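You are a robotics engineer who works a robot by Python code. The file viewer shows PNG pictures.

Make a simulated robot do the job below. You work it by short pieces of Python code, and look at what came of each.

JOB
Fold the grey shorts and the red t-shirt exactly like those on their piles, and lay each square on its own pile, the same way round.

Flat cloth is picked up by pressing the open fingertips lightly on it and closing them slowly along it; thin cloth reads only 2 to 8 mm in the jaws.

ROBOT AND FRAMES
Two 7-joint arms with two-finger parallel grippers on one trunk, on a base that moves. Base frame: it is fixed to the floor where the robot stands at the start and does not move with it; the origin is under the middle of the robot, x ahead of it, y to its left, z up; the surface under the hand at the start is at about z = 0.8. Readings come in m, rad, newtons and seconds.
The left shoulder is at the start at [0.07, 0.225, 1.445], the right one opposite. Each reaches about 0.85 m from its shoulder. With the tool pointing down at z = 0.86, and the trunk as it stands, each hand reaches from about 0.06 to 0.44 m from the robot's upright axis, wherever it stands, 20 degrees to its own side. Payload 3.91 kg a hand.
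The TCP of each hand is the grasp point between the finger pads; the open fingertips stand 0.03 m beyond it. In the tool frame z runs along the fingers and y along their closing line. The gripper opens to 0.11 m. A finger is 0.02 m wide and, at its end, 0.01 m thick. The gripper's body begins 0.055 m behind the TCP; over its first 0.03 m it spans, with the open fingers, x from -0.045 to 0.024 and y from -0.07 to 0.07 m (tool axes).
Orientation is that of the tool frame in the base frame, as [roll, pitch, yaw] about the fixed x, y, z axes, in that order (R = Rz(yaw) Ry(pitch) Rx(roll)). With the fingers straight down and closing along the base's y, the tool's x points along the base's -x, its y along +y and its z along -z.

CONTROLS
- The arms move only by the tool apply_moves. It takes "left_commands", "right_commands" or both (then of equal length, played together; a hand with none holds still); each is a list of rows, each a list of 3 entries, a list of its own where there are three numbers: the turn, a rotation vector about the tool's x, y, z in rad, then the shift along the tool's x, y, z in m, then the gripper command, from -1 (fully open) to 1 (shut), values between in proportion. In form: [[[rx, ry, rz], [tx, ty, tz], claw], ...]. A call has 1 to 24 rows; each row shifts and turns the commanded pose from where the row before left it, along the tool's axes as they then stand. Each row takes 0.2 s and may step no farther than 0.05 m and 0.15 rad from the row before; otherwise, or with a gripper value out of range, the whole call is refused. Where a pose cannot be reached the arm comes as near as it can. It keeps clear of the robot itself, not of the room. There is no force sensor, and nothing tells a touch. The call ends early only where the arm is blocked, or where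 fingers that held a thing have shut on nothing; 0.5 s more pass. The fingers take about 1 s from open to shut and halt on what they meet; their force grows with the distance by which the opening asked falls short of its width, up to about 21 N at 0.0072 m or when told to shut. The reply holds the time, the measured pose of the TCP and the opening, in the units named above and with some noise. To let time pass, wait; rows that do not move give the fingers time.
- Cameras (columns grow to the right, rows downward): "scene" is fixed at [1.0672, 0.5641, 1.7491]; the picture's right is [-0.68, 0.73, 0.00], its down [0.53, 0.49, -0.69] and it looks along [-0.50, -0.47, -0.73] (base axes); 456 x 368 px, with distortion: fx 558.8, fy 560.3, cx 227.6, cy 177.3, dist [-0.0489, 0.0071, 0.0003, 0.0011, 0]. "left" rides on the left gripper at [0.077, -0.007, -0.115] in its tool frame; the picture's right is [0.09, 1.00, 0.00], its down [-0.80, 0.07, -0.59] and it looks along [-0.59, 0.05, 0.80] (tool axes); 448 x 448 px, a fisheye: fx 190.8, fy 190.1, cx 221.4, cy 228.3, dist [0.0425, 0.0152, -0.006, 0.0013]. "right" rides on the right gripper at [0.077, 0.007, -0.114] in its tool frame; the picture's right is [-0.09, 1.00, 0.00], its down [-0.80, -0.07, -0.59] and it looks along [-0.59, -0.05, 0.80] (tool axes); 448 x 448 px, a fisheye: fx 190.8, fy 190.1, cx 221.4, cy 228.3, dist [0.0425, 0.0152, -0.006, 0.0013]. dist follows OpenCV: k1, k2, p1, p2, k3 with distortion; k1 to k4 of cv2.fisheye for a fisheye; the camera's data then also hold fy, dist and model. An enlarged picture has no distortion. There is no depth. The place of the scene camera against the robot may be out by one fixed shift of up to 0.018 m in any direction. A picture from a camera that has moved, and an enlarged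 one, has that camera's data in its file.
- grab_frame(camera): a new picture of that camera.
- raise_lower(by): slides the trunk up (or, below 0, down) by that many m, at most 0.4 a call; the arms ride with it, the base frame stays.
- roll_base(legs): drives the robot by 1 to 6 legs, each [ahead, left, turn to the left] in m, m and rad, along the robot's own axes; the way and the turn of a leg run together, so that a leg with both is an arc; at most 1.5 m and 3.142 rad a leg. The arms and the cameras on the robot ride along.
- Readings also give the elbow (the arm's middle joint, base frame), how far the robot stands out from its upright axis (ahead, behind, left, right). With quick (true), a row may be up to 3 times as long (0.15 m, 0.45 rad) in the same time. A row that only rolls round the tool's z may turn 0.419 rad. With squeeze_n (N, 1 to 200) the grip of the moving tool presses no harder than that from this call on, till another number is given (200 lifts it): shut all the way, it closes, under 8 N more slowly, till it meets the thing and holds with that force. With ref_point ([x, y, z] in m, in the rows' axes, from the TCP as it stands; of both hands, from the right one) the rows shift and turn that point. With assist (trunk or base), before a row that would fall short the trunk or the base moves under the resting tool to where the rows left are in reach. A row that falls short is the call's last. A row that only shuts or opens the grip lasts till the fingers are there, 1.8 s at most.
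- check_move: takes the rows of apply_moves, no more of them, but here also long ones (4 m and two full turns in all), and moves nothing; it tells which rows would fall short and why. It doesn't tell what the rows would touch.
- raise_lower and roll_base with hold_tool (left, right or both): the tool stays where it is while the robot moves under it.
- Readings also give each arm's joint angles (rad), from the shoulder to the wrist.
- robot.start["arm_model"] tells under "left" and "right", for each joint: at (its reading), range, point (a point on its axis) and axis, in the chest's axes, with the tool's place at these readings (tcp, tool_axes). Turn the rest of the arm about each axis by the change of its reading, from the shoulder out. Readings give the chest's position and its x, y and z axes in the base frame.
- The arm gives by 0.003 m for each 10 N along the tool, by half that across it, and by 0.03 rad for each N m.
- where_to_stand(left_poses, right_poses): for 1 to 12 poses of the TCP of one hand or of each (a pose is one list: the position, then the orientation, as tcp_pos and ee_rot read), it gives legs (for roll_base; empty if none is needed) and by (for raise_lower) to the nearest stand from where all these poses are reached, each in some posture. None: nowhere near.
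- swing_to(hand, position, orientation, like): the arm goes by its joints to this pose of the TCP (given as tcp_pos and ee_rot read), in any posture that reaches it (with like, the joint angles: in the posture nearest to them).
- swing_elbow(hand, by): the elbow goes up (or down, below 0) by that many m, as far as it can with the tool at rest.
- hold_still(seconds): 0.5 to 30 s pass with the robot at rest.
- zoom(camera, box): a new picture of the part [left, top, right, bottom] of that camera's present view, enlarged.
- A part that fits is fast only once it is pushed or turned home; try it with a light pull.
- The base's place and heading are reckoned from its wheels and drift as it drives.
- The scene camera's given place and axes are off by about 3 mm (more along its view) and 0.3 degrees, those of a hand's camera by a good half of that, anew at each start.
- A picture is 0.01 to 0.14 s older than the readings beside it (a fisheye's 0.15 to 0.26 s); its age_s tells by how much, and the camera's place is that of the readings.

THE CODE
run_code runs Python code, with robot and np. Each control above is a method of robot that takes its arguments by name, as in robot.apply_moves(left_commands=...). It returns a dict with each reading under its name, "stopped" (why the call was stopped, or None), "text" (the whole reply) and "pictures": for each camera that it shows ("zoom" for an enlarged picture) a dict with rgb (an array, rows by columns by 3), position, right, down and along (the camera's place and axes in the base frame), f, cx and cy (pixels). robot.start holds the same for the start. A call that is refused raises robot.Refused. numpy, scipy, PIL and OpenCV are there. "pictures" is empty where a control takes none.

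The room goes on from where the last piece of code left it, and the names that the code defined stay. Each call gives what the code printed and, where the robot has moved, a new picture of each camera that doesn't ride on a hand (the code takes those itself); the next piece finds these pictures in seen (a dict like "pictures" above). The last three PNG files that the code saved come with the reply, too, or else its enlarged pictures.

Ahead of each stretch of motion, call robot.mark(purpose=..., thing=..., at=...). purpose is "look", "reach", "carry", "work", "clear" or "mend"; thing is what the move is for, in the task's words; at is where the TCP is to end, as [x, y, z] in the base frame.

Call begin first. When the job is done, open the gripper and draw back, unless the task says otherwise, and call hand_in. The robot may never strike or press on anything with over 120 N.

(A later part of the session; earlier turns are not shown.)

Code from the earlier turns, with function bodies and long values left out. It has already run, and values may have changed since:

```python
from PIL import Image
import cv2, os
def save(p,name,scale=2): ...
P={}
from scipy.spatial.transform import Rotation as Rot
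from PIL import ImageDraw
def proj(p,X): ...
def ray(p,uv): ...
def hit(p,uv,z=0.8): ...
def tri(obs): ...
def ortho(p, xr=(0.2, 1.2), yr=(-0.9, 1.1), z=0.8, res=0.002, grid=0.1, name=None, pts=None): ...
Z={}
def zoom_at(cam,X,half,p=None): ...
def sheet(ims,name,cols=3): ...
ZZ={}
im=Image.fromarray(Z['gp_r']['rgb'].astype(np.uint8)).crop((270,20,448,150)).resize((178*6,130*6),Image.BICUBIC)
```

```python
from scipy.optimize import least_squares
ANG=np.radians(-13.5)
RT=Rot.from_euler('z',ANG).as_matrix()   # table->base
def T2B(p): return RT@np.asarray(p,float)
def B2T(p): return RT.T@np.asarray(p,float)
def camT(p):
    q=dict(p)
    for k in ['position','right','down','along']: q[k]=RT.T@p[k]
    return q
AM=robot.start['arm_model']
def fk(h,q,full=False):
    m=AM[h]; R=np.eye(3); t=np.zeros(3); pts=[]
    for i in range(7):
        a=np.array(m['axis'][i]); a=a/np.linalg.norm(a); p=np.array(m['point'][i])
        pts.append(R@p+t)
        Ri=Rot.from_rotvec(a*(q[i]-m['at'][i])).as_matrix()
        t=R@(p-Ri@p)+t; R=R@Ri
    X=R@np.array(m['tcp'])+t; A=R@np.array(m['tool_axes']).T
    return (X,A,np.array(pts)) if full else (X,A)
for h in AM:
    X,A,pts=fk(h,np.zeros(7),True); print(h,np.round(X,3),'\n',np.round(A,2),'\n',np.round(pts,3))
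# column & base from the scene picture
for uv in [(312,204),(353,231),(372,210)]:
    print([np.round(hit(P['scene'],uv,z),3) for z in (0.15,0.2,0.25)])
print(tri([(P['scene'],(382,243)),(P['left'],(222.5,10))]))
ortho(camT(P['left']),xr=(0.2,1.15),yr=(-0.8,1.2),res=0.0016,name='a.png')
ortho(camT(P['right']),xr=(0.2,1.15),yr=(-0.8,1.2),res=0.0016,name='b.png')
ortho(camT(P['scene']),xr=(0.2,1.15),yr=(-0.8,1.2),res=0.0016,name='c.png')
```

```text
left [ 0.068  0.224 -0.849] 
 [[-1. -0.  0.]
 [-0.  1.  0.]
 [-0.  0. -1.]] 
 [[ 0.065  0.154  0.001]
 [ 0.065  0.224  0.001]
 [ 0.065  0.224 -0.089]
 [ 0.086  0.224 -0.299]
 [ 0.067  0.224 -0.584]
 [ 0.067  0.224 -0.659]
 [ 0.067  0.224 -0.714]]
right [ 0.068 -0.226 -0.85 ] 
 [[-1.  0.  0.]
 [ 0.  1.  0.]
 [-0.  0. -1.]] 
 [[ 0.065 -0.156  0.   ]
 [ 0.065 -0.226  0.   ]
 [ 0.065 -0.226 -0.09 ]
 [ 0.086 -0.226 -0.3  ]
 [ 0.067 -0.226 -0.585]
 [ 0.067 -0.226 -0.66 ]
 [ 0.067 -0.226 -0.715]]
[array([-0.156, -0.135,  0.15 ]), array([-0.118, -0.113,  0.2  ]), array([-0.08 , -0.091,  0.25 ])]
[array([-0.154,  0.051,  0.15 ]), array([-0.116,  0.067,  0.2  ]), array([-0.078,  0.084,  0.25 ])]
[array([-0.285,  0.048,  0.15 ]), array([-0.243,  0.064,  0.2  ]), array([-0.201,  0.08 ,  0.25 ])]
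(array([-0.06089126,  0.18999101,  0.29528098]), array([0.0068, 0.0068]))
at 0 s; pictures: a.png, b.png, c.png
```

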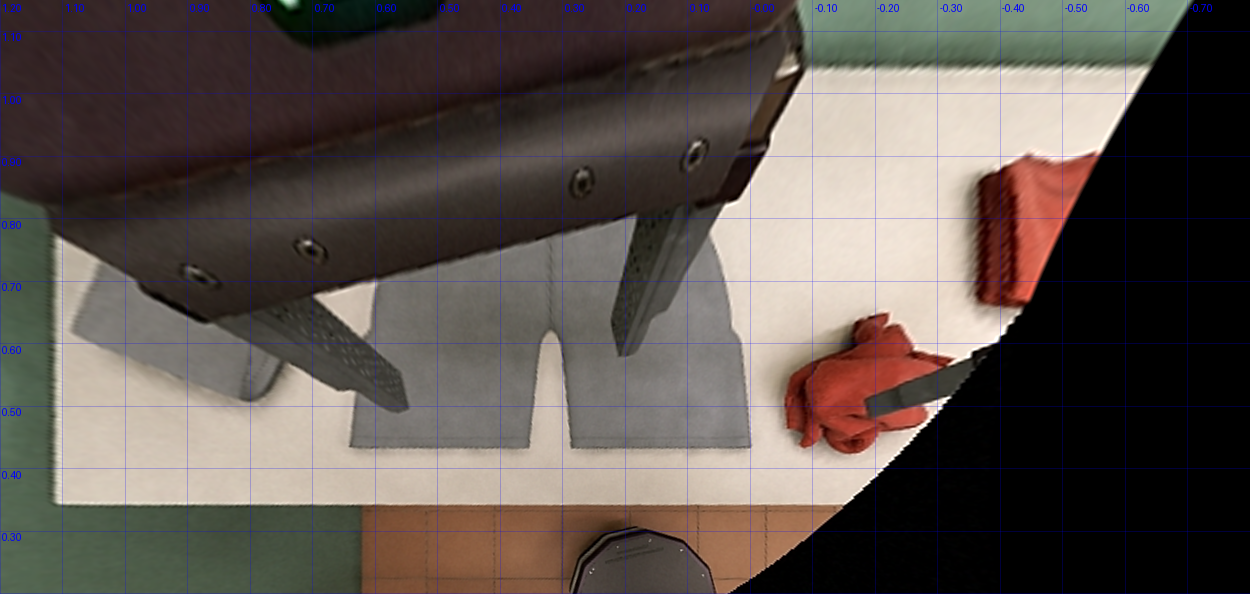

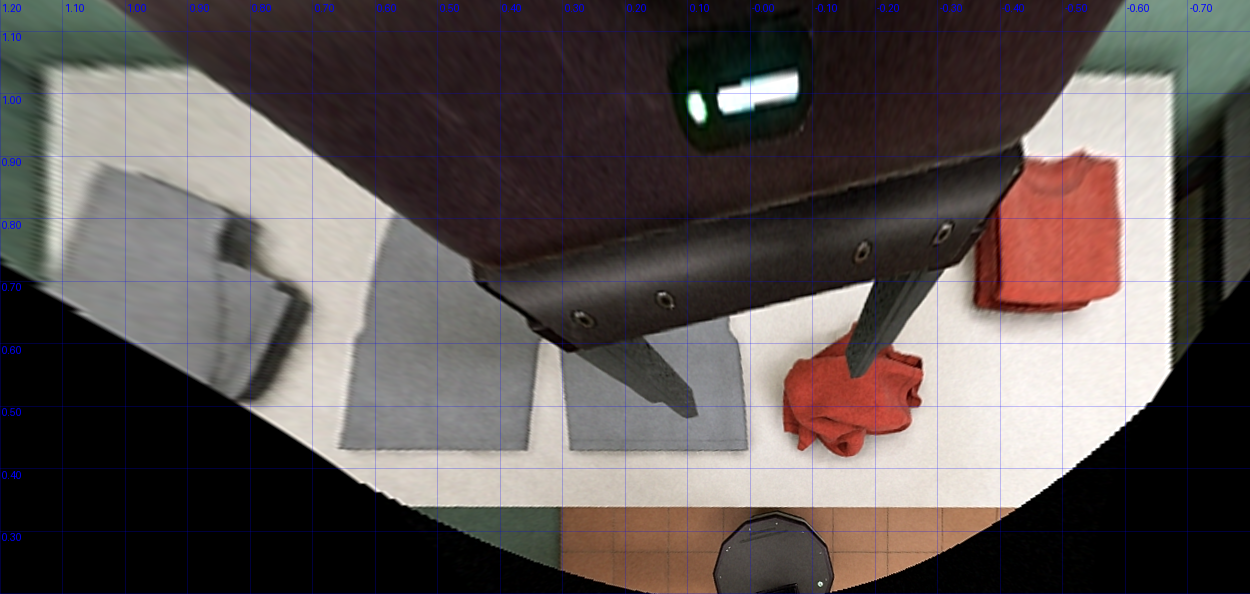

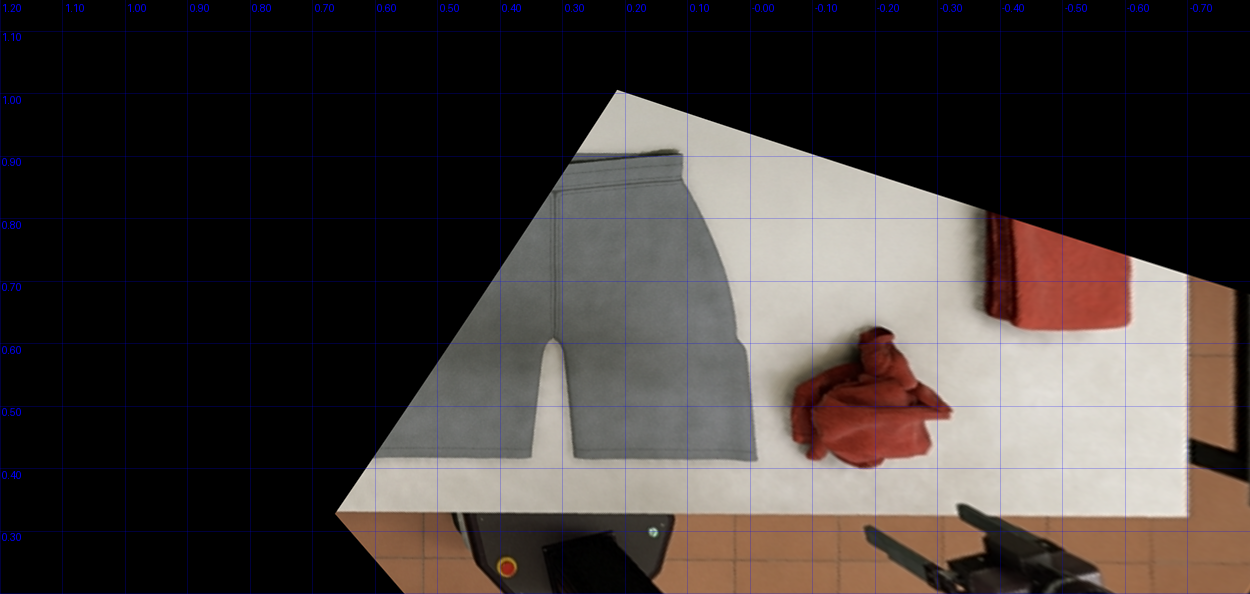

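```python
RD=np.array([[-1,0,0],[0,1,0],[0,0,-1.]])
def ori(yaw=0,pitch=0,roll=0):
    # table-frame tool orientation: straight down closing along v; pitch>0 tips the fingers forward; yaw turns it about the vertical (deg)
    return Rot.from_euler('z',yaw,degrees=True).as_matrix()@Rot.from_euler('y',-pitch,degrees=True).as_matrix()@Rot.from_euler('x',roll,degrees=True).as_matrix()@RD
def poseB(p,R): return list(map(float,T2B(p)))+list(map(float,Rot.from_matrix(RT@R).as_euler('xyz')))
for L,Rr in [([0.45,0.62,0.83],[0.89,0.51,0.83]),([0.89,0.51,0.83],[0.45,0.62,0.83]),([0.95,0.5,0.83],[0.95,0.1,0.83]),([1.02,0.5,0.83],[1.02,0.1,0.83])]:
    r=robot.where_to_stand(left_poses=[poseB(L,ori())],right_poses=[poseB(Rr,ori())])
    print(r['text'])
    if r.get('legs'): 
        print([ (np.round(B2T([l[0],l[1],0]),3),l[2]) for l in r['legs']])
```

```text
legs: [[0.45, 0.375, 0.0]]
by: -0.2
[(array([0.35, 0.47, 0.  ]), 0.0)]
legs: [[0.45, 0.375, 0.0], [0.0, 0.0, -0.524]]
by: -0.2
[(array([0.35, 0.47, 0.  ]), 0.0), (array([0., 0., 0.]), -0.524)]
legs: [[0.45, 0.3, 0.0], [0.0, 0.0, -0.262]]
by: -0.4
[(array([0.368, 0.397, 0.   ]), 0.0), (array([0., 0., 0.]), -0.262)]
legs: [[0.45, 0.3, 0.0], [0.0, 0.0, -0.262]]
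by: -0.4
[(array([0.368, 0.397, 0.   ]), 0.0), (array([0., 0., 0.]), -0.262)]
at 0 s; pictures: scene
```

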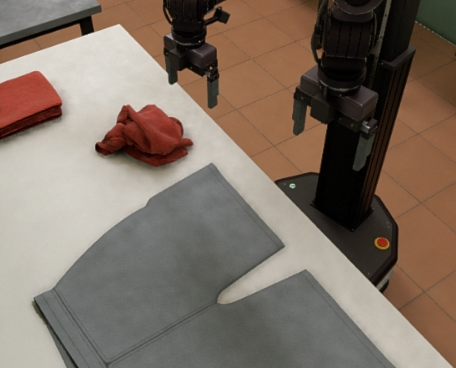

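```python
LO={h:np.array(AM[h]['range'])[:,0] for h in AM}; HI={h:np.array(AM[h]['range'])[:,1] for h in AM}
AX={h:[np.array(a)/np.linalg.norm(a) for a in AM[h]['axis']] for h in AM}; PT={h:[np.array(a) for a in AM[h]['point']] for h in AM}
def rod(a,t):
    K=np.array([[0,-a[2],a[1]],[a[2],0,-a[0]],[-a[1],a[0],0]]); return np.eye(3)+np.sin(t)*K+(1-np.cos(t))*K@K
def fkJ(h,q):
    m=AM[h]; R=np.eye(3); t=np.zeros(3); pts=[]; ax=[]
    for i in range(7):
        a=AX[h][i]; p=PT[h][i]; pts.append(R@p+t); ax.append(R@a)
        Ri=rod(a,q[i]-m['at'][i]); t=R@(p-Ri@p)+t; R=R@Ri
    X=R@np.array(m['tcp'])+t; A=R@np.array(m['tool_axes']).T
    ax=np.array(ax); pts=np.array(pts)
    J=np.vstack([np.cross(ax,X-pts).T,ax.T]); return X,A,J,pts
def logR(R):
    return cv2.Rodrigues(R)[0].ravel()
def ik(h,X,A,q0,iters=60):
    q=np.array(q0,float); lo,hi=LO[h],HI[h]; mid=(lo+hi)/2; half=(hi-lo)/2
    for it in range(iters):
        x,a,J,pts=fkJ(h,q); e=np.r_[X-x,0.3*logR(A@a.T)]; J=J.copy(); J[3:]*=0.3
        s=(q-mid)/half; g=-np.sign(s)*np.abs(s)**5*0.15
        w=np.ones(7)
        for _ in range(2):
            Jw=J*w; Ji=Jw.T@np.linalg.inv(Jw@Jw.T+1e-4*np.eye(6))
            dq=w*(Ji@e)+(w*((np.eye(7)-Ji@Jw)@g) if it<iters-10 else 0)
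            w=np.where(((q>=hi-1e-6)&(dq>0))|((q<=lo+1e-6)&(dq<0)),0,w)
        n=np.abs(dq).max(); q=np.clip(q+dq*min(1,0.3/max(n,1e-9)),lo,hi)
    x,a,J,pts=fkJ(h,q); err=np.linalg.norm(X-x)+0.2*np.linalg.norm(logR(A@a.T))
    return q,err,np.minimum(q-lo,hi-q).min(),pts
def chest(stand):
    u,v,hd,z=stand; return np.array([u,v,z]),Rot.from_euler('z',hd,degrees=True).as_matrix()
SEED={'left':[[0.8,0.8,-1.0,1.5,0,-1.2,0.5],[0.3,0.1,0,1.5,0,-1.5,0],[1.8,0.8,-2.0,1.8,-1.2,0.1,2.5]],'right':[[0.8,0.8,-1.0,1.5,0,-1.2,0.5],[0.3,0.1,0,1.5,0,-1.5,0],[0.8,0.8,1.0,1.5,0,-1.2,-0.5],[1.8,0.8,2.0,1.8,1.2,0.1,-2.5]]}
def reach(h,stand,p,R,q0=None):
    c,Rc=chest(stand); X=Rc.T@(np.array(p)-c); A=Rc.T@R
    best=None
    for s in ([q0] if q0 is not None else SEED[h]):
        q,e,m,pts=ik(h,X,A,s); sc=e*50-m
        if best is None or sc<best[0]: best=(sc,q,e,m,(Rc@pts[3]+c))
    return best[1:]
def show(h,stand,p,R,q0=None):
    q,e,m,el=reach(h,stand,p,R,q0); print(h[0],np.round(p,2),'err %.3f marg %.2f'%(e,m),np.round(q,2),'elb',np.round(el,2)); return q
# closing along u: yaw +-90; lean about u
def lean(R,deg):  # fingers tip toward +v for deg>0
    return Rot.from_euler('x',deg,degrees=True).as_matrix()@R
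for z in (1.2,1.3):
  for yw in (90,-90):
    print('z',z,'yaw',yw,'left far/right near')
    show('left',(0.25,0.55,0,z),[0.87,0.51,0.83],lean(ori(yw),-25)); show('right',(0.25,0.55,0,z),[0.47,0.62,0.83],lean(ori(yw),-25))
    show('left',(0.25,0.15,0,z),[0.87,0.13,0.83],lean(ori(yw),35)); show('right',(0.25,0.15,0,z),[0.47,0.02,0.83],lean(ori(yw),35))
    print('   left near/right far')
    show('right',(0.25,0.5,0,z),[0.87,0.51,0.83],lean(ori(yw),-25)); show('left',(0.25,0.5,0,z),[0.47,0.62,0.83],lean(ori(yw),-25))
    show('right',(0.25,0.1,0,z),[0.87,0.13,0.83],lean(ori(yw),35)); show('left',(0.25,0.1,0,z),[0.47,0.02,0.83],lean(ori(yw),35))
```

```text
z 1.2 yaw 90 left far/right near
l [0.87 0.51 0.83] err 0.000 marg 0.08 [ 0.81 -0.32  0.19  0.72 -0.7  -1.45  2.36] elb [0.54 0.68 1.02]
r [0.47 0.62 0.83] err 0.096 marg 0.00 [ 0.04  0.03 -1.13  1.79 -0.28 -2.01 -0.19] elb [0.34 0.33 0.9 ]
l [0.87 0.13 0.83] err 0.038 marg 0.00 [ 1.01 -0.4  -0.79  0.38  0.13 -1.72  2.09] elb [0.55 0.24 1.07]
r [0.47 0.02 0.83] err 0.000 marg 0.08 [-0.22  1.31 -0.48  2.44 -0.86 -0.22  0.6 ] elb [ 0.31 -0.36  1.11]
   left near/right far
r [0.87 0.51 0.83] err 0.013 marg 0.00 [ 1.12 -0.4  -0.57  0.23 -0.26 -1.6  -0.76] elb [0.57 0.4  1.1 ]
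l [0.47 0.62 0.83] err 0.000 marg 0.04 [-0.68  0.01 -0.36  2.47  1.01 -1.81  0.86] elb [0.14 0.72 0.95]
r [0.87 0.13 0.83] err 0.000 marg 0.23 [ 1.08 -0.09 -0.27  0.3  -1.23 -0.72 -0.2 ] elb [ 0.59 -0.09  1.08]
l [0.47 0.02 0.83] err 0.147 marg 0.00 [ 0.14  0.13 -1.26  1.76 -0.09 -2.01  2.86] elb [0.36 0.34 0.9 ]
z 1.2 yaw -90 left far/right near
l [0.87 0.51 0.83] err 0.000 marg 0.34 [ 1.42 -0.06 -1.91  0.56 -0.96  0.52  0.79] elb [0.61 0.74 1.15]
r [0.47 0.62 0.83] err 0.102 marg 0.00 [ 0.08  0.13 -1.2   1.86 -0.09 -2.01  2.84] elb [0.35 0.3  0.9 ]
l [0.87 0.13 0.83] err 0.038 marg 0.00 [ 1.03 -0.4  -0.75  0.37  0.01 -1.72 -0.95] elb [0.55 0.24 1.07]
r [0.47 0.02 0.83] err 0.000 marg 0.02 [-0.65 -0.18 -0.16  2.42  1.09 -1.99  0.54] elb [ 0.15 -0.02  0.95]
   left near/right far
r [0.87 0.51 0.83] err 0.013 marg 0.00 [ 1.12 -0.4  -0.57  0.23 -0.25 -1.6   2.38] elb [0.57 0.4  1.1 ]
l [0.47 0.62 0.83] err 0.000 marg 0.05 [ 0.22  1.19 -0.84  2.47 -1.08 -0.44  0.85] elb [0.36 1.   1.08]
r [0.87 0.13 0.83] err 0.000 marg 0.09 [ 1.34 -0.31  1.86  0.2   1.26 -0.32  0.03] elb [ 0.6  -0.05  1.13]
l [0.47 0.02 0.83] err 0.080 marg 0.00 [ 1.62 -0.4  -2.02  1.67 -1.47  0.26  2.04] elb [0.58 0.19 1.21]
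z 1.3 yaw 90 left far/right near
l [0.87 0.51 0.83] err 0.000 marg 0.10 [ 0.89 -0.3   0.21  0.32 -0.2  -1.15  1.85] elb [0.55 0.69 1.14]
r [0.47 0.62 0.83] err 0.009 marg 0.00 [ 0.17 -0.02 -1.33  1.54  0.12 -2.01 -0.4 ] elb [0.37 0.35 1.01]
l [0.87 0.13 0.83] err 0.075 marg 0.00 [ 0.91 -0.4  -0.79  0.29  0.15 -1.55  2.13] elb [0.54 0.24 1.15]
r [0.47 0.02 0.83] err 0.000 marg 0.40 [-0.41  0.93 -0.39  2.11 -0.92 -0.34  0.18] elb [ 0.26 -0.31  1.12]
   left near/right far
r [0.87 0.51 0.83] err 0.069 marg 0.09 [ 0.9  -0.31 -0.71  0.34  0.   -1.51 -0.93] elb [0.55 0.38 1.14]
l [0.47 0.62 0.83] err 0.000 marg 0.00 [-0.6  -0.4  -0.11  2.12  1.3  -1.61  0.14] elb [0.18 0.6  1.06]
r [0.87 0.13 0.83] err 0.000 marg 0.15 [ 0.89 -0.25  0.39  0.29 -0.36 -1.13 -1.3 ] elb [ 0.55 -0.06  1.13]
l [0.47 0.02 0.83] err 0.044 marg 0.00 [ 0.19 -0.12 -1.31  1.34 -0.05 -2.01  2.89] elb [0.38 0.27 1.01]
z 1.3 yaw -90 left far/right near
l [0.87 0.51 0.83] err 0.000 marg 0.12 [ 0.91 -0.28  0.18  0.28 -0.27 -1.13 -1.21] elb [0.56 0.69 1.14]
r [0.47 0.62 0.83] err 0.009 marg 0.00 [ 0.12 -0.04 -1.23  1.54 -0.12 -2.01  2.9 ] elb [0.36 0.35 1.  ]
l [0.87 0.13 0.83] err 0.117 marg 0.11 [ 0.89 -0.29 -0.88  0.33 -0.   -1.62 -0.87] elb [0.54 0.27 1.13]
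r [0.47 0.02 0.83] err 0.000 marg 0.00 [-0.53 -0.4   0.05  2.07  1.33 -1.85 -0.  ] elb [0.19 0.04 1.05]
   left near/right far
r [0.87 0.51 0.83] err 0.069 marg 0.09 [ 0.9  -0.31 -0.71  0.33  0.   -1.51  2.21] elb [0.55 0.38 1.14]
l [0.47 0.62 0.83] err 0.000 marg 0.34 [-0.06  1.03 -0.8   2.17 -0.86 -0.53  0.41] elb [0.32 0.97 1.13]
r [0.87 0.13 0.83] err 0.000 marg 0.12 [ 0.86 -0.28  0.43  0.34 -0.27 -1.16  1.74] elb [ 0.55 -0.05  1.13]
l [0.47 0.02 0.83] err 0.044 marg 0.00 [ 0.2  -0.12 -1.35  1.34  0.05 -2.01 -0.33] elb [0.38 0.27 1.01]
at 0 s; pictures: none, as the robot has not moved
```

```python
import time
def rodB(a,t):
    K=np.array([[0,-a[2],a[1]],[a[2],0,-a[0]],[-a[1],a[0],0]]); return np.eye(3)+np.sin(t)[:,None,None]*K+(1-np.cos(t))[:,None,None]*(K@K)
def fkB(h,Q):
    m=AM[h]; n=len(Q); R=np.tile(np.eye(3),(n,1,1)); t=np.zeros((n,3)); pts=[]; ax=[]
    for i in range(7):
        a=AX[h][i]; p=PT[h][i]; pts.append(R@p+t); ax.append(R@a)
        Ri=rodB(a,Q[:,i]-m['at'][i]); t=np.einsum('nij,nj->ni',R,p-Ri@p)+t; R=R@Ri
    X=R@np.array(m['tcp'])+t; A=R@np.array(m['tool_axes']).T
    return X,A,np.stack(ax,1),np.stack(pts,1)
def ikB(h,X,A,Q0,iters=40,shrink=0.0):
    Q=Q0.copy(); lo,hi=LO[h]+shrink,HI[h]-shrink; mid=(lo+hi)/2; half=(hi-lo)/2
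    for it in range(iters):
        x,a,ax,pts=fkB(h,Q); J=np.concatenate([np.cross(ax,x[:,None]-pts),0.3*ax],2).transpose(0,2,1)
        e=np.concatenate([X-x,0.3*Rot.from_matrix(A@a.transpose(0,2,1)).as_rotvec()],1)
        s=(Q-mid)/half; g=-np.sign(s)*np.abs(s)**5*0.2*(it<iters-8)
        w=np.ones_like(Q)
        for _ in range(2):
            Jw=J*w[:,None,:]; Ji=Jw.transpose(0,2,1)@np.linalg.inv(Jw@Jw.transpose(0,2,1)+2e-4*np.eye(6))
            gw=g*w; dq=np.einsum('nij,nj->ni',Ji,e-np.einsum('nij,nj->ni',Jw,gw))+gw
            w=np.where(((Q>=hi-1e-6)&(dq>0))|((Q<=lo+1e-6)&(dq<0)),0,w)
        nn=np.abs(dq).max(1,keepdims=True); Q=np.clip(Q+dq*np.minimum(1,0.4/np.maximum(nn,1e-9)),lo,hi)
    x,a,ax,pts=fkB(h,Q); err=np.linalg.norm(X-x,axis=1)+0.2*np.linalg.norm(Rot.from_matrix(A@a.transpose(0,2,1)).as_rotvec(),axis=1)
    return Q,err,np.minimum(Q-LO[h],HI[h]-Q).min(1),pts
SEEDB={'left':[[0.6,0.7,-0.9,1.5,-0.6,-0.8,0.9],[0.6,0.7,-0.9,1.5,-0.6,-0.8,-0.9]],'right':[[0.6,0.7,-0.9,1.5,-0.6,-0.8,0.9],[0.6,0.7,-0.9,1.5,-0.6,-0.8,-0.9]]}
def scoreB(h,ST,p,R):
    Rc=Rot.from_euler('z',ST[:,2:3],degrees=True).as_matrix(); c=ST[:,[0,1,3]]
    X=np.einsum('nji,nj->ni',Rc,np.array(p)-c); A=Rc.transpose(0,2,1)@R
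    best=np.full(len(ST),-9.)
    for s in SEEDB[h]:
        Q,e,m,pts=ikB(h,X,A,np.tile(s,(len(ST),1)).astype(float))
        sc=np.minimum(m,0.4)-20*np.maximum(e-0.002,0)-5*np.maximum(0,0.95-(pts[:,3,2]+ST[:,3]))
        best=np.maximum(best,sc)
    return best
import itertools
t0=time.time()
ST=np.array(list(itertools.product([0.15,0.22,0.29],np.arange(0.0,0.8,0.1),[-60,-45,-30,-15,0,15,30,45],[1.2,1.28,1.36])),float)
def sc2(h,p,ln):
    return np.maximum(scoreB(h,ST,p,lean(ori(90),ln)),scoreB(h,ST,p,lean(ori(-90),ln)))
for nm,hf,hn in [('A','left','right'),('B','right','left')]:
    s0=np.minimum(sc2(hf,[0.87,0.51,0.83],-15),sc2(hn,[0.47,0.62,0.83],-15))
    s1=np.minimum(sc2(hf,[0.87,0.13,0.83],30),sc2(hn,[0.47,0.02,0.83],30))
    for lab,s in [('start',s0),('end',s1),('both',np.minimum(s0,s1))]:
        print(nm,lab,[(tuple(np.round(ST[i],2).tolist()),round(float(s[i]),2)) for i in np.argsort(-s)[:8]])
print(time.time()-t0)
```

```text
A start [((0.29, 0.7, -60.0, 1.36), 0.39), ((0.22, 0.7, -45.0, 1.36), 0.35), ((0.29, 0.7, -45.0, 1.36), 0.35), ((0.29, 0.7, -30.0, 1.36), 0.32), ((0.29, 0.6, -45.0, 1.36), 0.3), ((0.29, 0.6, -30.0, 1.36), 0.29), ((0.29, 0.6, -15.0, 1.36), 0.27), ((0.29, 0.5, 0.0, 1.36), 0.25)]
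A end [((0.29, 0.0, -15.0, 1.36), 0.4), ((0.29, 0.2, -30.0, 1.36), 0.4), ((0.22, 0.1, -30.0, 1.36), 0.4), ((0.22, 0.0, -30.0, 1.36), 0.4), ((0.22, 0.0, -15.0, 1.28), 0.4), ((0.15, 0.0, -30.0, 1.28), 0.4), ((0.22, 0.1, -45.0, 1.36), 0.4), ((0.22, 0.2, -45.0, 1.36), 0.39)]
A both [((0.29, 0.5, -60.0, 1.2), -0.33), ((0.29, 0.5, -60.0, 1.28), -0.5), ((0.29, 0.5, -60.0, 1.36), -1.14), ((0.22, 0.5, -60.0, 1.2), -1.15), ((0.29, 0.5, -45.0, 1.2), -1.15), ((0.29, 0.4, -60.0, 1.28), -1.26), ((0.22, 0.5, -60.0, 1.28), -1.29), ((0.29, 0.4, -45.0, 1.28), -1.3)]
B start [((0.29, 0.5, 15.0, 1.36), 0.4), ((0.29, 0.5, 30.0, 1.36), 0.4), ((0.29, 0.5, 45.0, 1.36), 0.4), ((0.29, 0.4, 30.0, 1.36), 0.4), ((0.22, 0.6, 30.0, 1.36), 0.4), ((0.22, 0.5, 30.0, 1.36), 0.4), ((0.15, 0.4, 45.0, 1.28), 0.4), ((0.22, 0.7, 15.0, 1.36), 0.4)]
B end [((0.22, 0.0, 30.0, 1.36), 0.18), ((0.29, 0.0, 45.0, 1.36), 0.17), ((0.29, 0.0, 30.0, 1.36), 0.12), ((0.29, 0.1, 15.0, 1.36), 0.11), ((0.22, 0.0, 45.0, 1.36), 0.1), ((0.29, 0.0, 15.0, 1.36), 0.08), ((0.29, 0.1, 0.0, 1.36), 0.07), ((0.22, 0.1, 15.0, 1.36), 0.07)]
B both [((0.29, 0.2, 30.0, 1.28), -1.3), ((0.29, 0.1, 45.0, 1.28), -1.4), ((0.29, 0.2, 45.0, 1.28), -1.56), ((0.22, 0.1, 45.0, 1.2), -1.6), ((0.29, 0.1, 45.0, 1.2), -1.69), ((0.29, 0.2, 45.0, 1.36), -1.71), ((0.29, 0.2, 30.0, 1.2), -1.86), ((0.29, 0.2, 30.0, 1.36), -1.95)]
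4.950397253036499
at 0 s; pictures: none, as the robot has not moved
```

```python
S=dict(robot.start)
def upd(r):
    for k,v in r.items():
        if k not in ('pictures',): S[k]=v
    if r.get('stopped'): print('STOPPED:',r['stopped'])
    return r
def stand():
    x,y,hd=S['robot x, y, heading']; p=B2T([x,y,0]); return np.array([p[0],p[1],np.degrees(hd-ANG),S['chest position'][2]])
def tcp(h): return B2T(S[h+'_tcp_pos'])
def rot(h): return RT.T@Rot.from_euler('xyz',S[h+'_ee_rot']).as_matrix()
def leg_to(u,v,hd,frm=None):
    s=stand() if frm is None else frm; th=np.radians(hd-s[2]); a=np.radians(s[2])
    d=np.array([[np.cos(a),np.sin(a)],[-np.sin(a),np.cos(a)]])@np.array([u-s[0],v-s[1]])
    if abs(th)>1e-6:
        V=np.array([[np.sin(th),-(1-np.cos(th))],[1-np.cos(th),np.sin(th)]])/th; d=np.linalg.solve(V,d)
    return [float(d[0]),float(d[1]),float(th)]
def status():
    print('t %.1f stand'%S['clock'],np.round(stand(),3))
    for h in ('left','right'):
        R=rot(h); print(' ',h,np.round(tcp(h),4),'z',np.round(R[:,2],2),'y',np.round(R[:,1],2),'open',S[h+'_opening'],'q',np.round(S[h+'_joint angles'],2),'elb',np.round(B2T(S[h+'_elbow']),2))
def mark(purpose,thing,at): robot.mark(purpose=purpose,thing=thing,at=[float(a) for a in T2B(at)])
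def grab(c): return robot.grab_frame(camera=c)['pictures'][c]
mark('reach','grey shorts',[0.87,0.51,0.83])
r=upd(robot.roll_base(legs=[leg_to(0.20,0.68,0)])); print(r['text']); status()
P1={c:grab(c) for c in ('left','right')}
save(P1['left'],'a.png'); save(P1['right'],'b.png')
ortho(camT(P1['left']),xr=(0.3,1.1),yr=(0.0,1.2),res=0.001,name='c.png')
```

```text
clock: 4.3
left_tcp_pos: [0.8566, 0.7079, 1.1344]
left_ee_rot: [-3.14, 0.0, 2.899]
left_opening: 0.11
left_joint angles: [1.819, 0.81, -2.049, 1.806, -1.239, 0.096, 2.541]
left_elbow: [0.725, 0.95, 1.49]
right_tcp_pos: [0.7134, 0.3552, 1.0125]
right_ee_rot: [3.142, -0.002, 2.899]
right_opening: 0.11
right_joint angles: [-0.073, -0.117, -0.033, 1.85, -0.529, -1.812, 0.541]
right_elbow: [0.366, 0.401, 1.146]
trunk travel left (down, up): [-0.94, 0.0]
robot x, y, heading: [0.3451, 0.5991, -0.239]
stands out: [0.52, 0.26, 0.51, 0.29]
chest position: [0.3486, 0.5996, 1.4448]
chest axes: [[0.9708, -0.24, -0.0027], [0.24, 0.9708, 0.0002], [0.0026, -0.0009, 1.0]]
t 4.3 stand [ 0.196  0.663 -0.194  1.445]
  left [0.6677 0.8883 1.1344] z [-0. -0. -1.] y [ 0.01  1.   -0.  ] open 0.11 q [ 1.82  0.81 -2.05  1.81 -1.24  0.1   2.54] elb [0.48 1.09 1.49]
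  right [0.6108 0.5119 1.0125] z [-0. -0. -1.] y [ 0.01  1.   -0.  ] open 0.11 q [-0.07 -0.12 -0.03  1.85 -0.53 -1.81  0.54] elb [0.26 0.48 1.15]
at 4 s; pictures: scene, a.png, b.png, c.png
```

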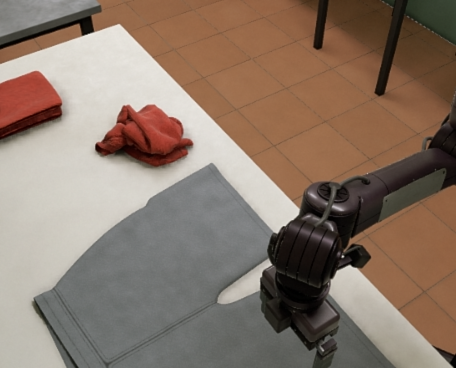

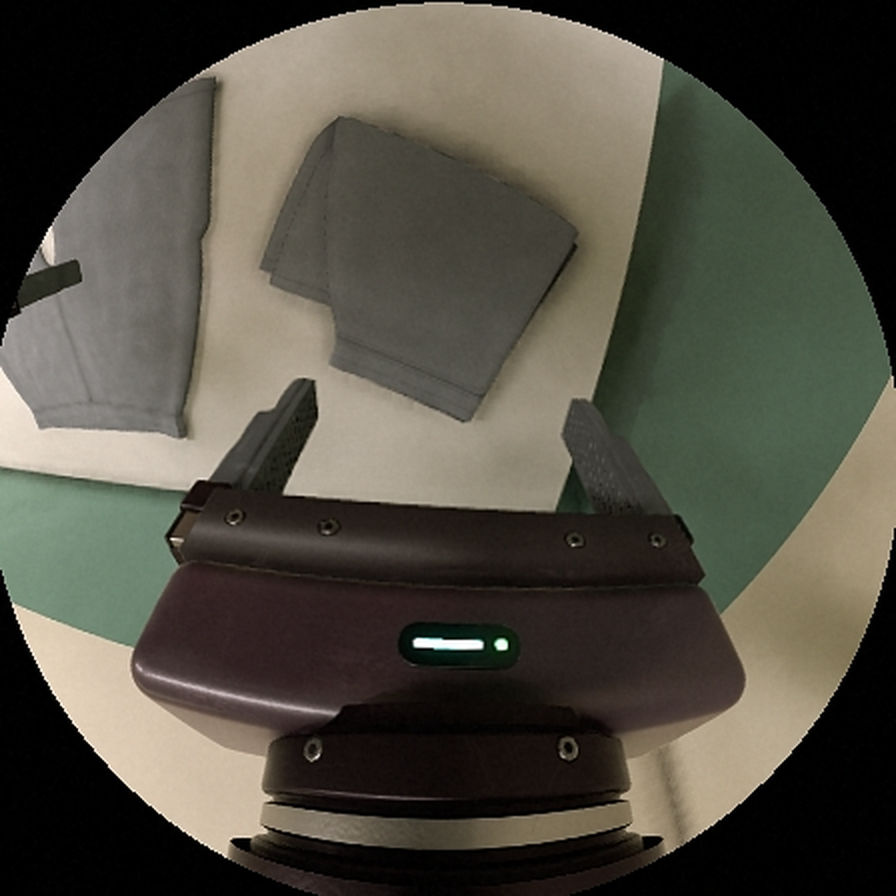

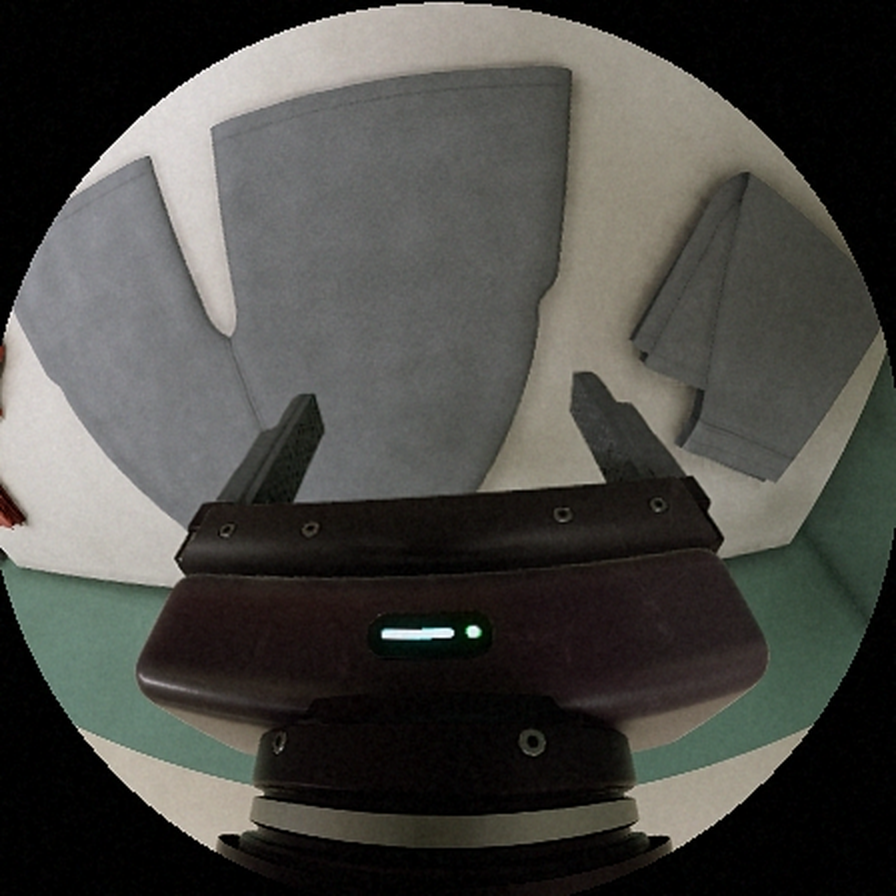

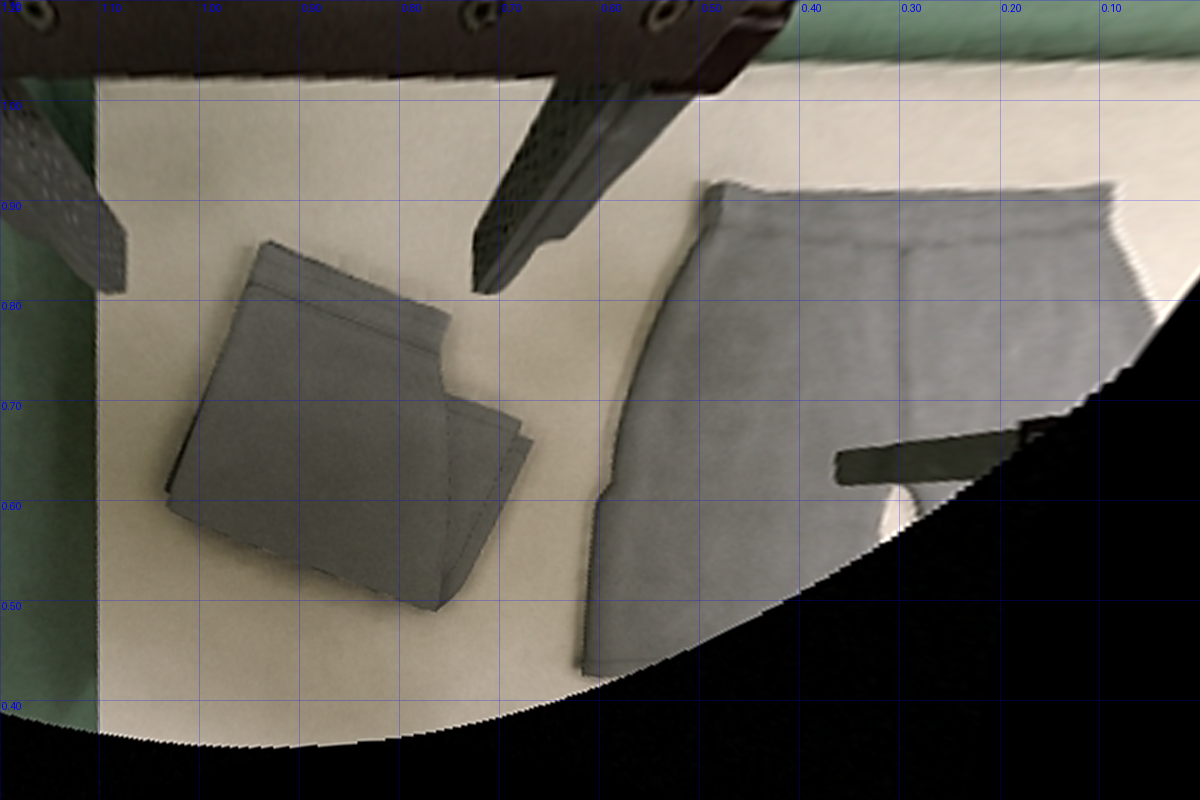

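```python
def mosaic(cam,xr,yr,z=0.8,res=0.0006,half=45,name=None,grid=0.05,gain=1.0,pts=None,fr=None):
    fr=fr or camT
    p0=grab(cam); p=fr(p0); base=ortho(p,xr,yr,z,res)
    xs=np.arange(xr[1],xr[0],-res); ys=np.arange(yr[1],yr[0],-res)
    XX,YY=np.meshgrid(xs,ys,indexing='ij'); G=np.stack([XX,YY,np.full_like(XX,z)],-1)
    uv0=proj(p,G); H,W=p['rgb'].shape[:2]
    ok=(uv0[...,0]>=0)&(uv0[...,0]<W)&(uv0[...,1]>=0)&(uv0[...,1]<H)
    if not ok.any(): return base,[]
    u0,v0=uv0[ok].min(0); u1,v1=uv0[ok].max(0); step=int(half*1.6); out=base.copy(); bestd=np.full(XX.shape,1e9); zs=[]
    nu=max(1,int(np.ceil((u1-u0)/step))); nv=max(1,int(np.ceil((v1-v0)/step)))
    for i in range(nu):
        for j in range(nv):
            cu=u0+(i+0.5)*(u1-u0)/nu; cv_=v0+(j+0.5)*(v1-v0)/nv
            d=np.maximum(np.abs(uv0[...,0]-cu),np.abs(uv0[...,1]-cv_))
            if (d[ok]<half*0.8).sum()==0: continue
            l=int(max(0,min(W-2*half,cu-half))); t=int(max(0,min(H-2*half,cv_-half)))
            try: zp=fr(robot.zoom(camera=cam,box=[l,t,l+2*half,t+2*half])['pictures']['zoom'])
            except Exception as e: continue
            zs.append(zp); uv=proj(zp,G).astype(np.float32); h2,w2=zp['rgb'].shape[:2]
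            m=(uv[...,0]>=1)&(uv[...,0]<w2-2)&(uv[...,1]>=1)&(uv[...,1]<h2-2)&(d<bestd)
            im=cv2.remap(zp['rgb'].astype(np.uint8),uv[...,0],uv[...,1],cv2.INTER_LINEAR)
            out[m]=im[m]; bestd[m]=d[m]
    out=np.clip(out.astype(float)*gain,0,255).astype(np.uint8)
    if name: annotate(out,xr,yr,res,grid,name,pts)
    return out,zs
def annotate(im,xr,yr,res,grid,name,pts=None,polys=None):
    I=Image.fromarray(im); D=ImageDraw.Draw(I,'RGBA')
    if grid:
        for x in np.arange(np.ceil(xr[0]/grid-1e-6)*grid,xr[1]+1e-6,grid):
            v=(xr[1]-x)/res; D.line([(0,v),(I.width,v)],fill=(0,0,255,45)); D.text((2,v),'%.2f'%x,fill=(0,0,255,255))
        for y in np.arange(np.ceil(yr[0]/grid-1e-6)*grid,yr[1]+1e-6,grid):
            u=(yr[1]-y)/res; D.line([(u,0),(u,I.height)],fill=(0,0,255,45)); D.text((u+2,2),'%.2f'%y,fill=(0,0,255,255))
    for q in (pts if pts is not None else []):
        u=(yr[1]-q[1])/res; v=(xr[1]-q[0])/res; D.ellipse([u-3,v-3,u+3,v+3],outline=(0,255,0,255))
    for pl in (polys or []):
        D.line([((yr[1]-q[1])/res,(xr[1]-q[0])/res) for q in list(pl)+[pl[0]]],fill=(0,255,0,200))
    I.save(name)
t0=time.time()
GP_l,gzl=mosaic('left',(0.45,0.9),(0.62,1.12),z=0.83,res=0.0005,name='a.png',gain=1.4)
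GP_r,gzr=mosaic('right',(0.45,0.9),(0.62,1.12),z=0.83,res=0.0005,name='b.png',gain=1.4)
z=robot.zoom(camera='right',box=[305,130,415,250])['pictures']['zoom']; z['rgb']=np.clip(z['rgb']*1.5,0,255); save(z,'c.png')
print(time.time()-t0,len(gzl),len(gzr))
```

```text
12.180110216140747 12 12
at 4 s; pictures: a.png, b.png, c.png
```

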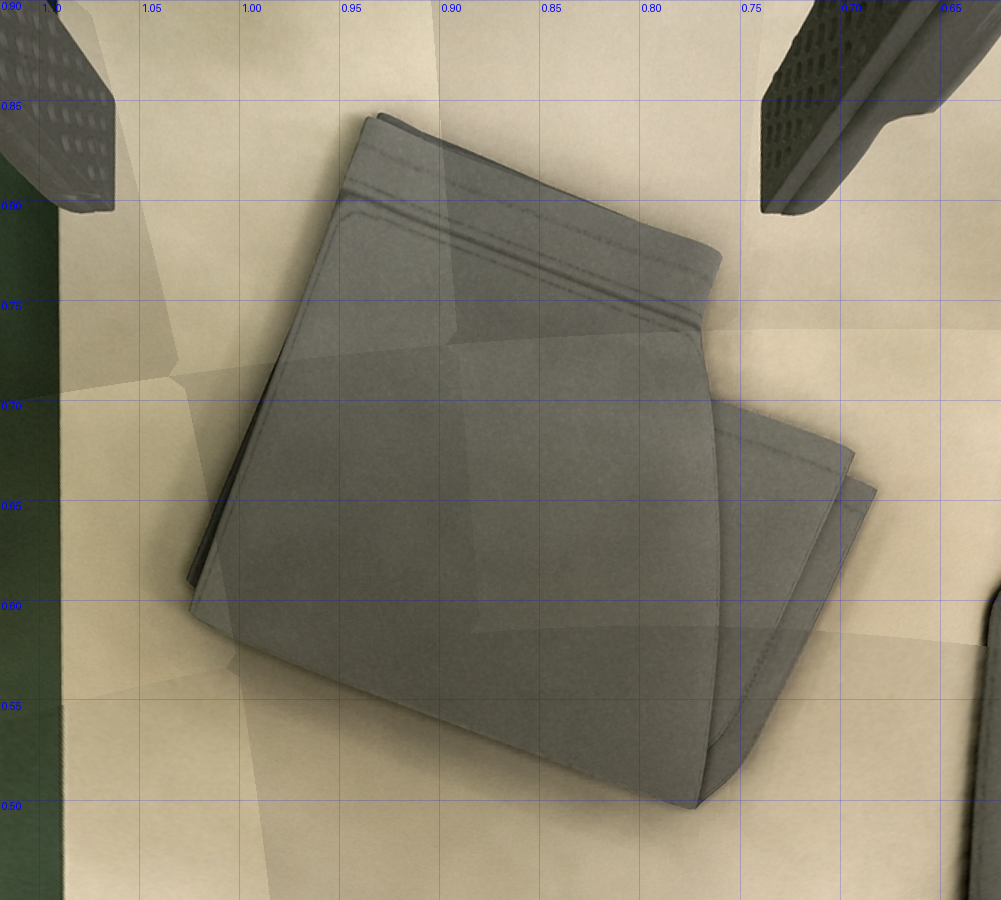

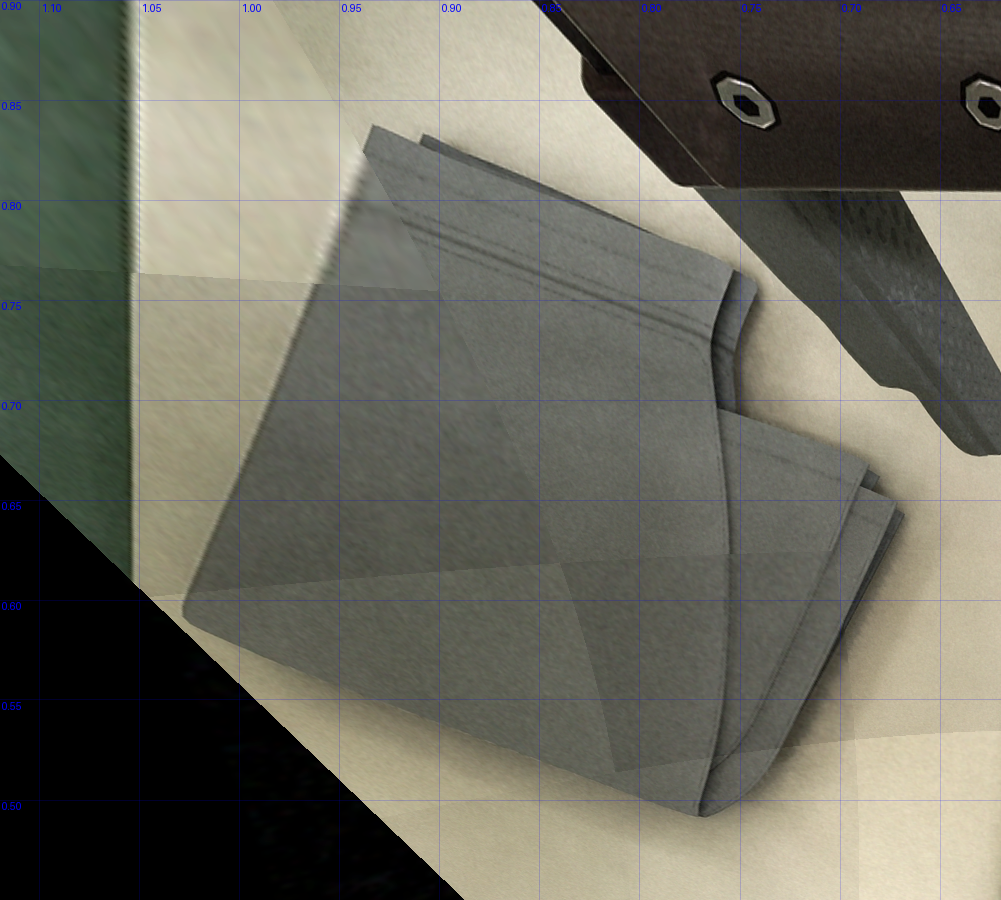

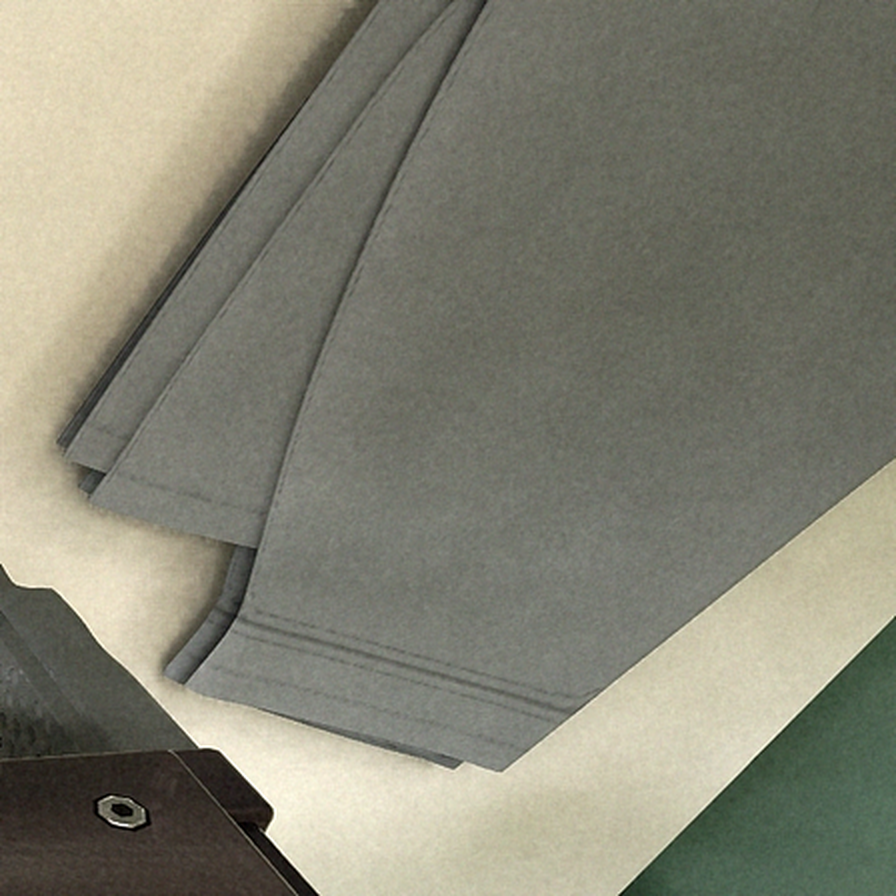

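```python
mosaic('left',(0.38,0.98),(0.05,0.7),z=0.804,res=0.0006,name='a.png',gain=1.2,half=50)
mosaic('right',(0.38,0.85),(0.05,0.7),z=0.804,res=0.0006,name='b.png',gain=1.2,half=60)
z=zoom_at('left',T2B([0.89,0.48,0.8]),22); z['rgb']=np.clip(z['rgb']*1.3,0,255); save(z,'c.png')
```

```text
at 4 s; pictures: a.png, b.png, c.png
```

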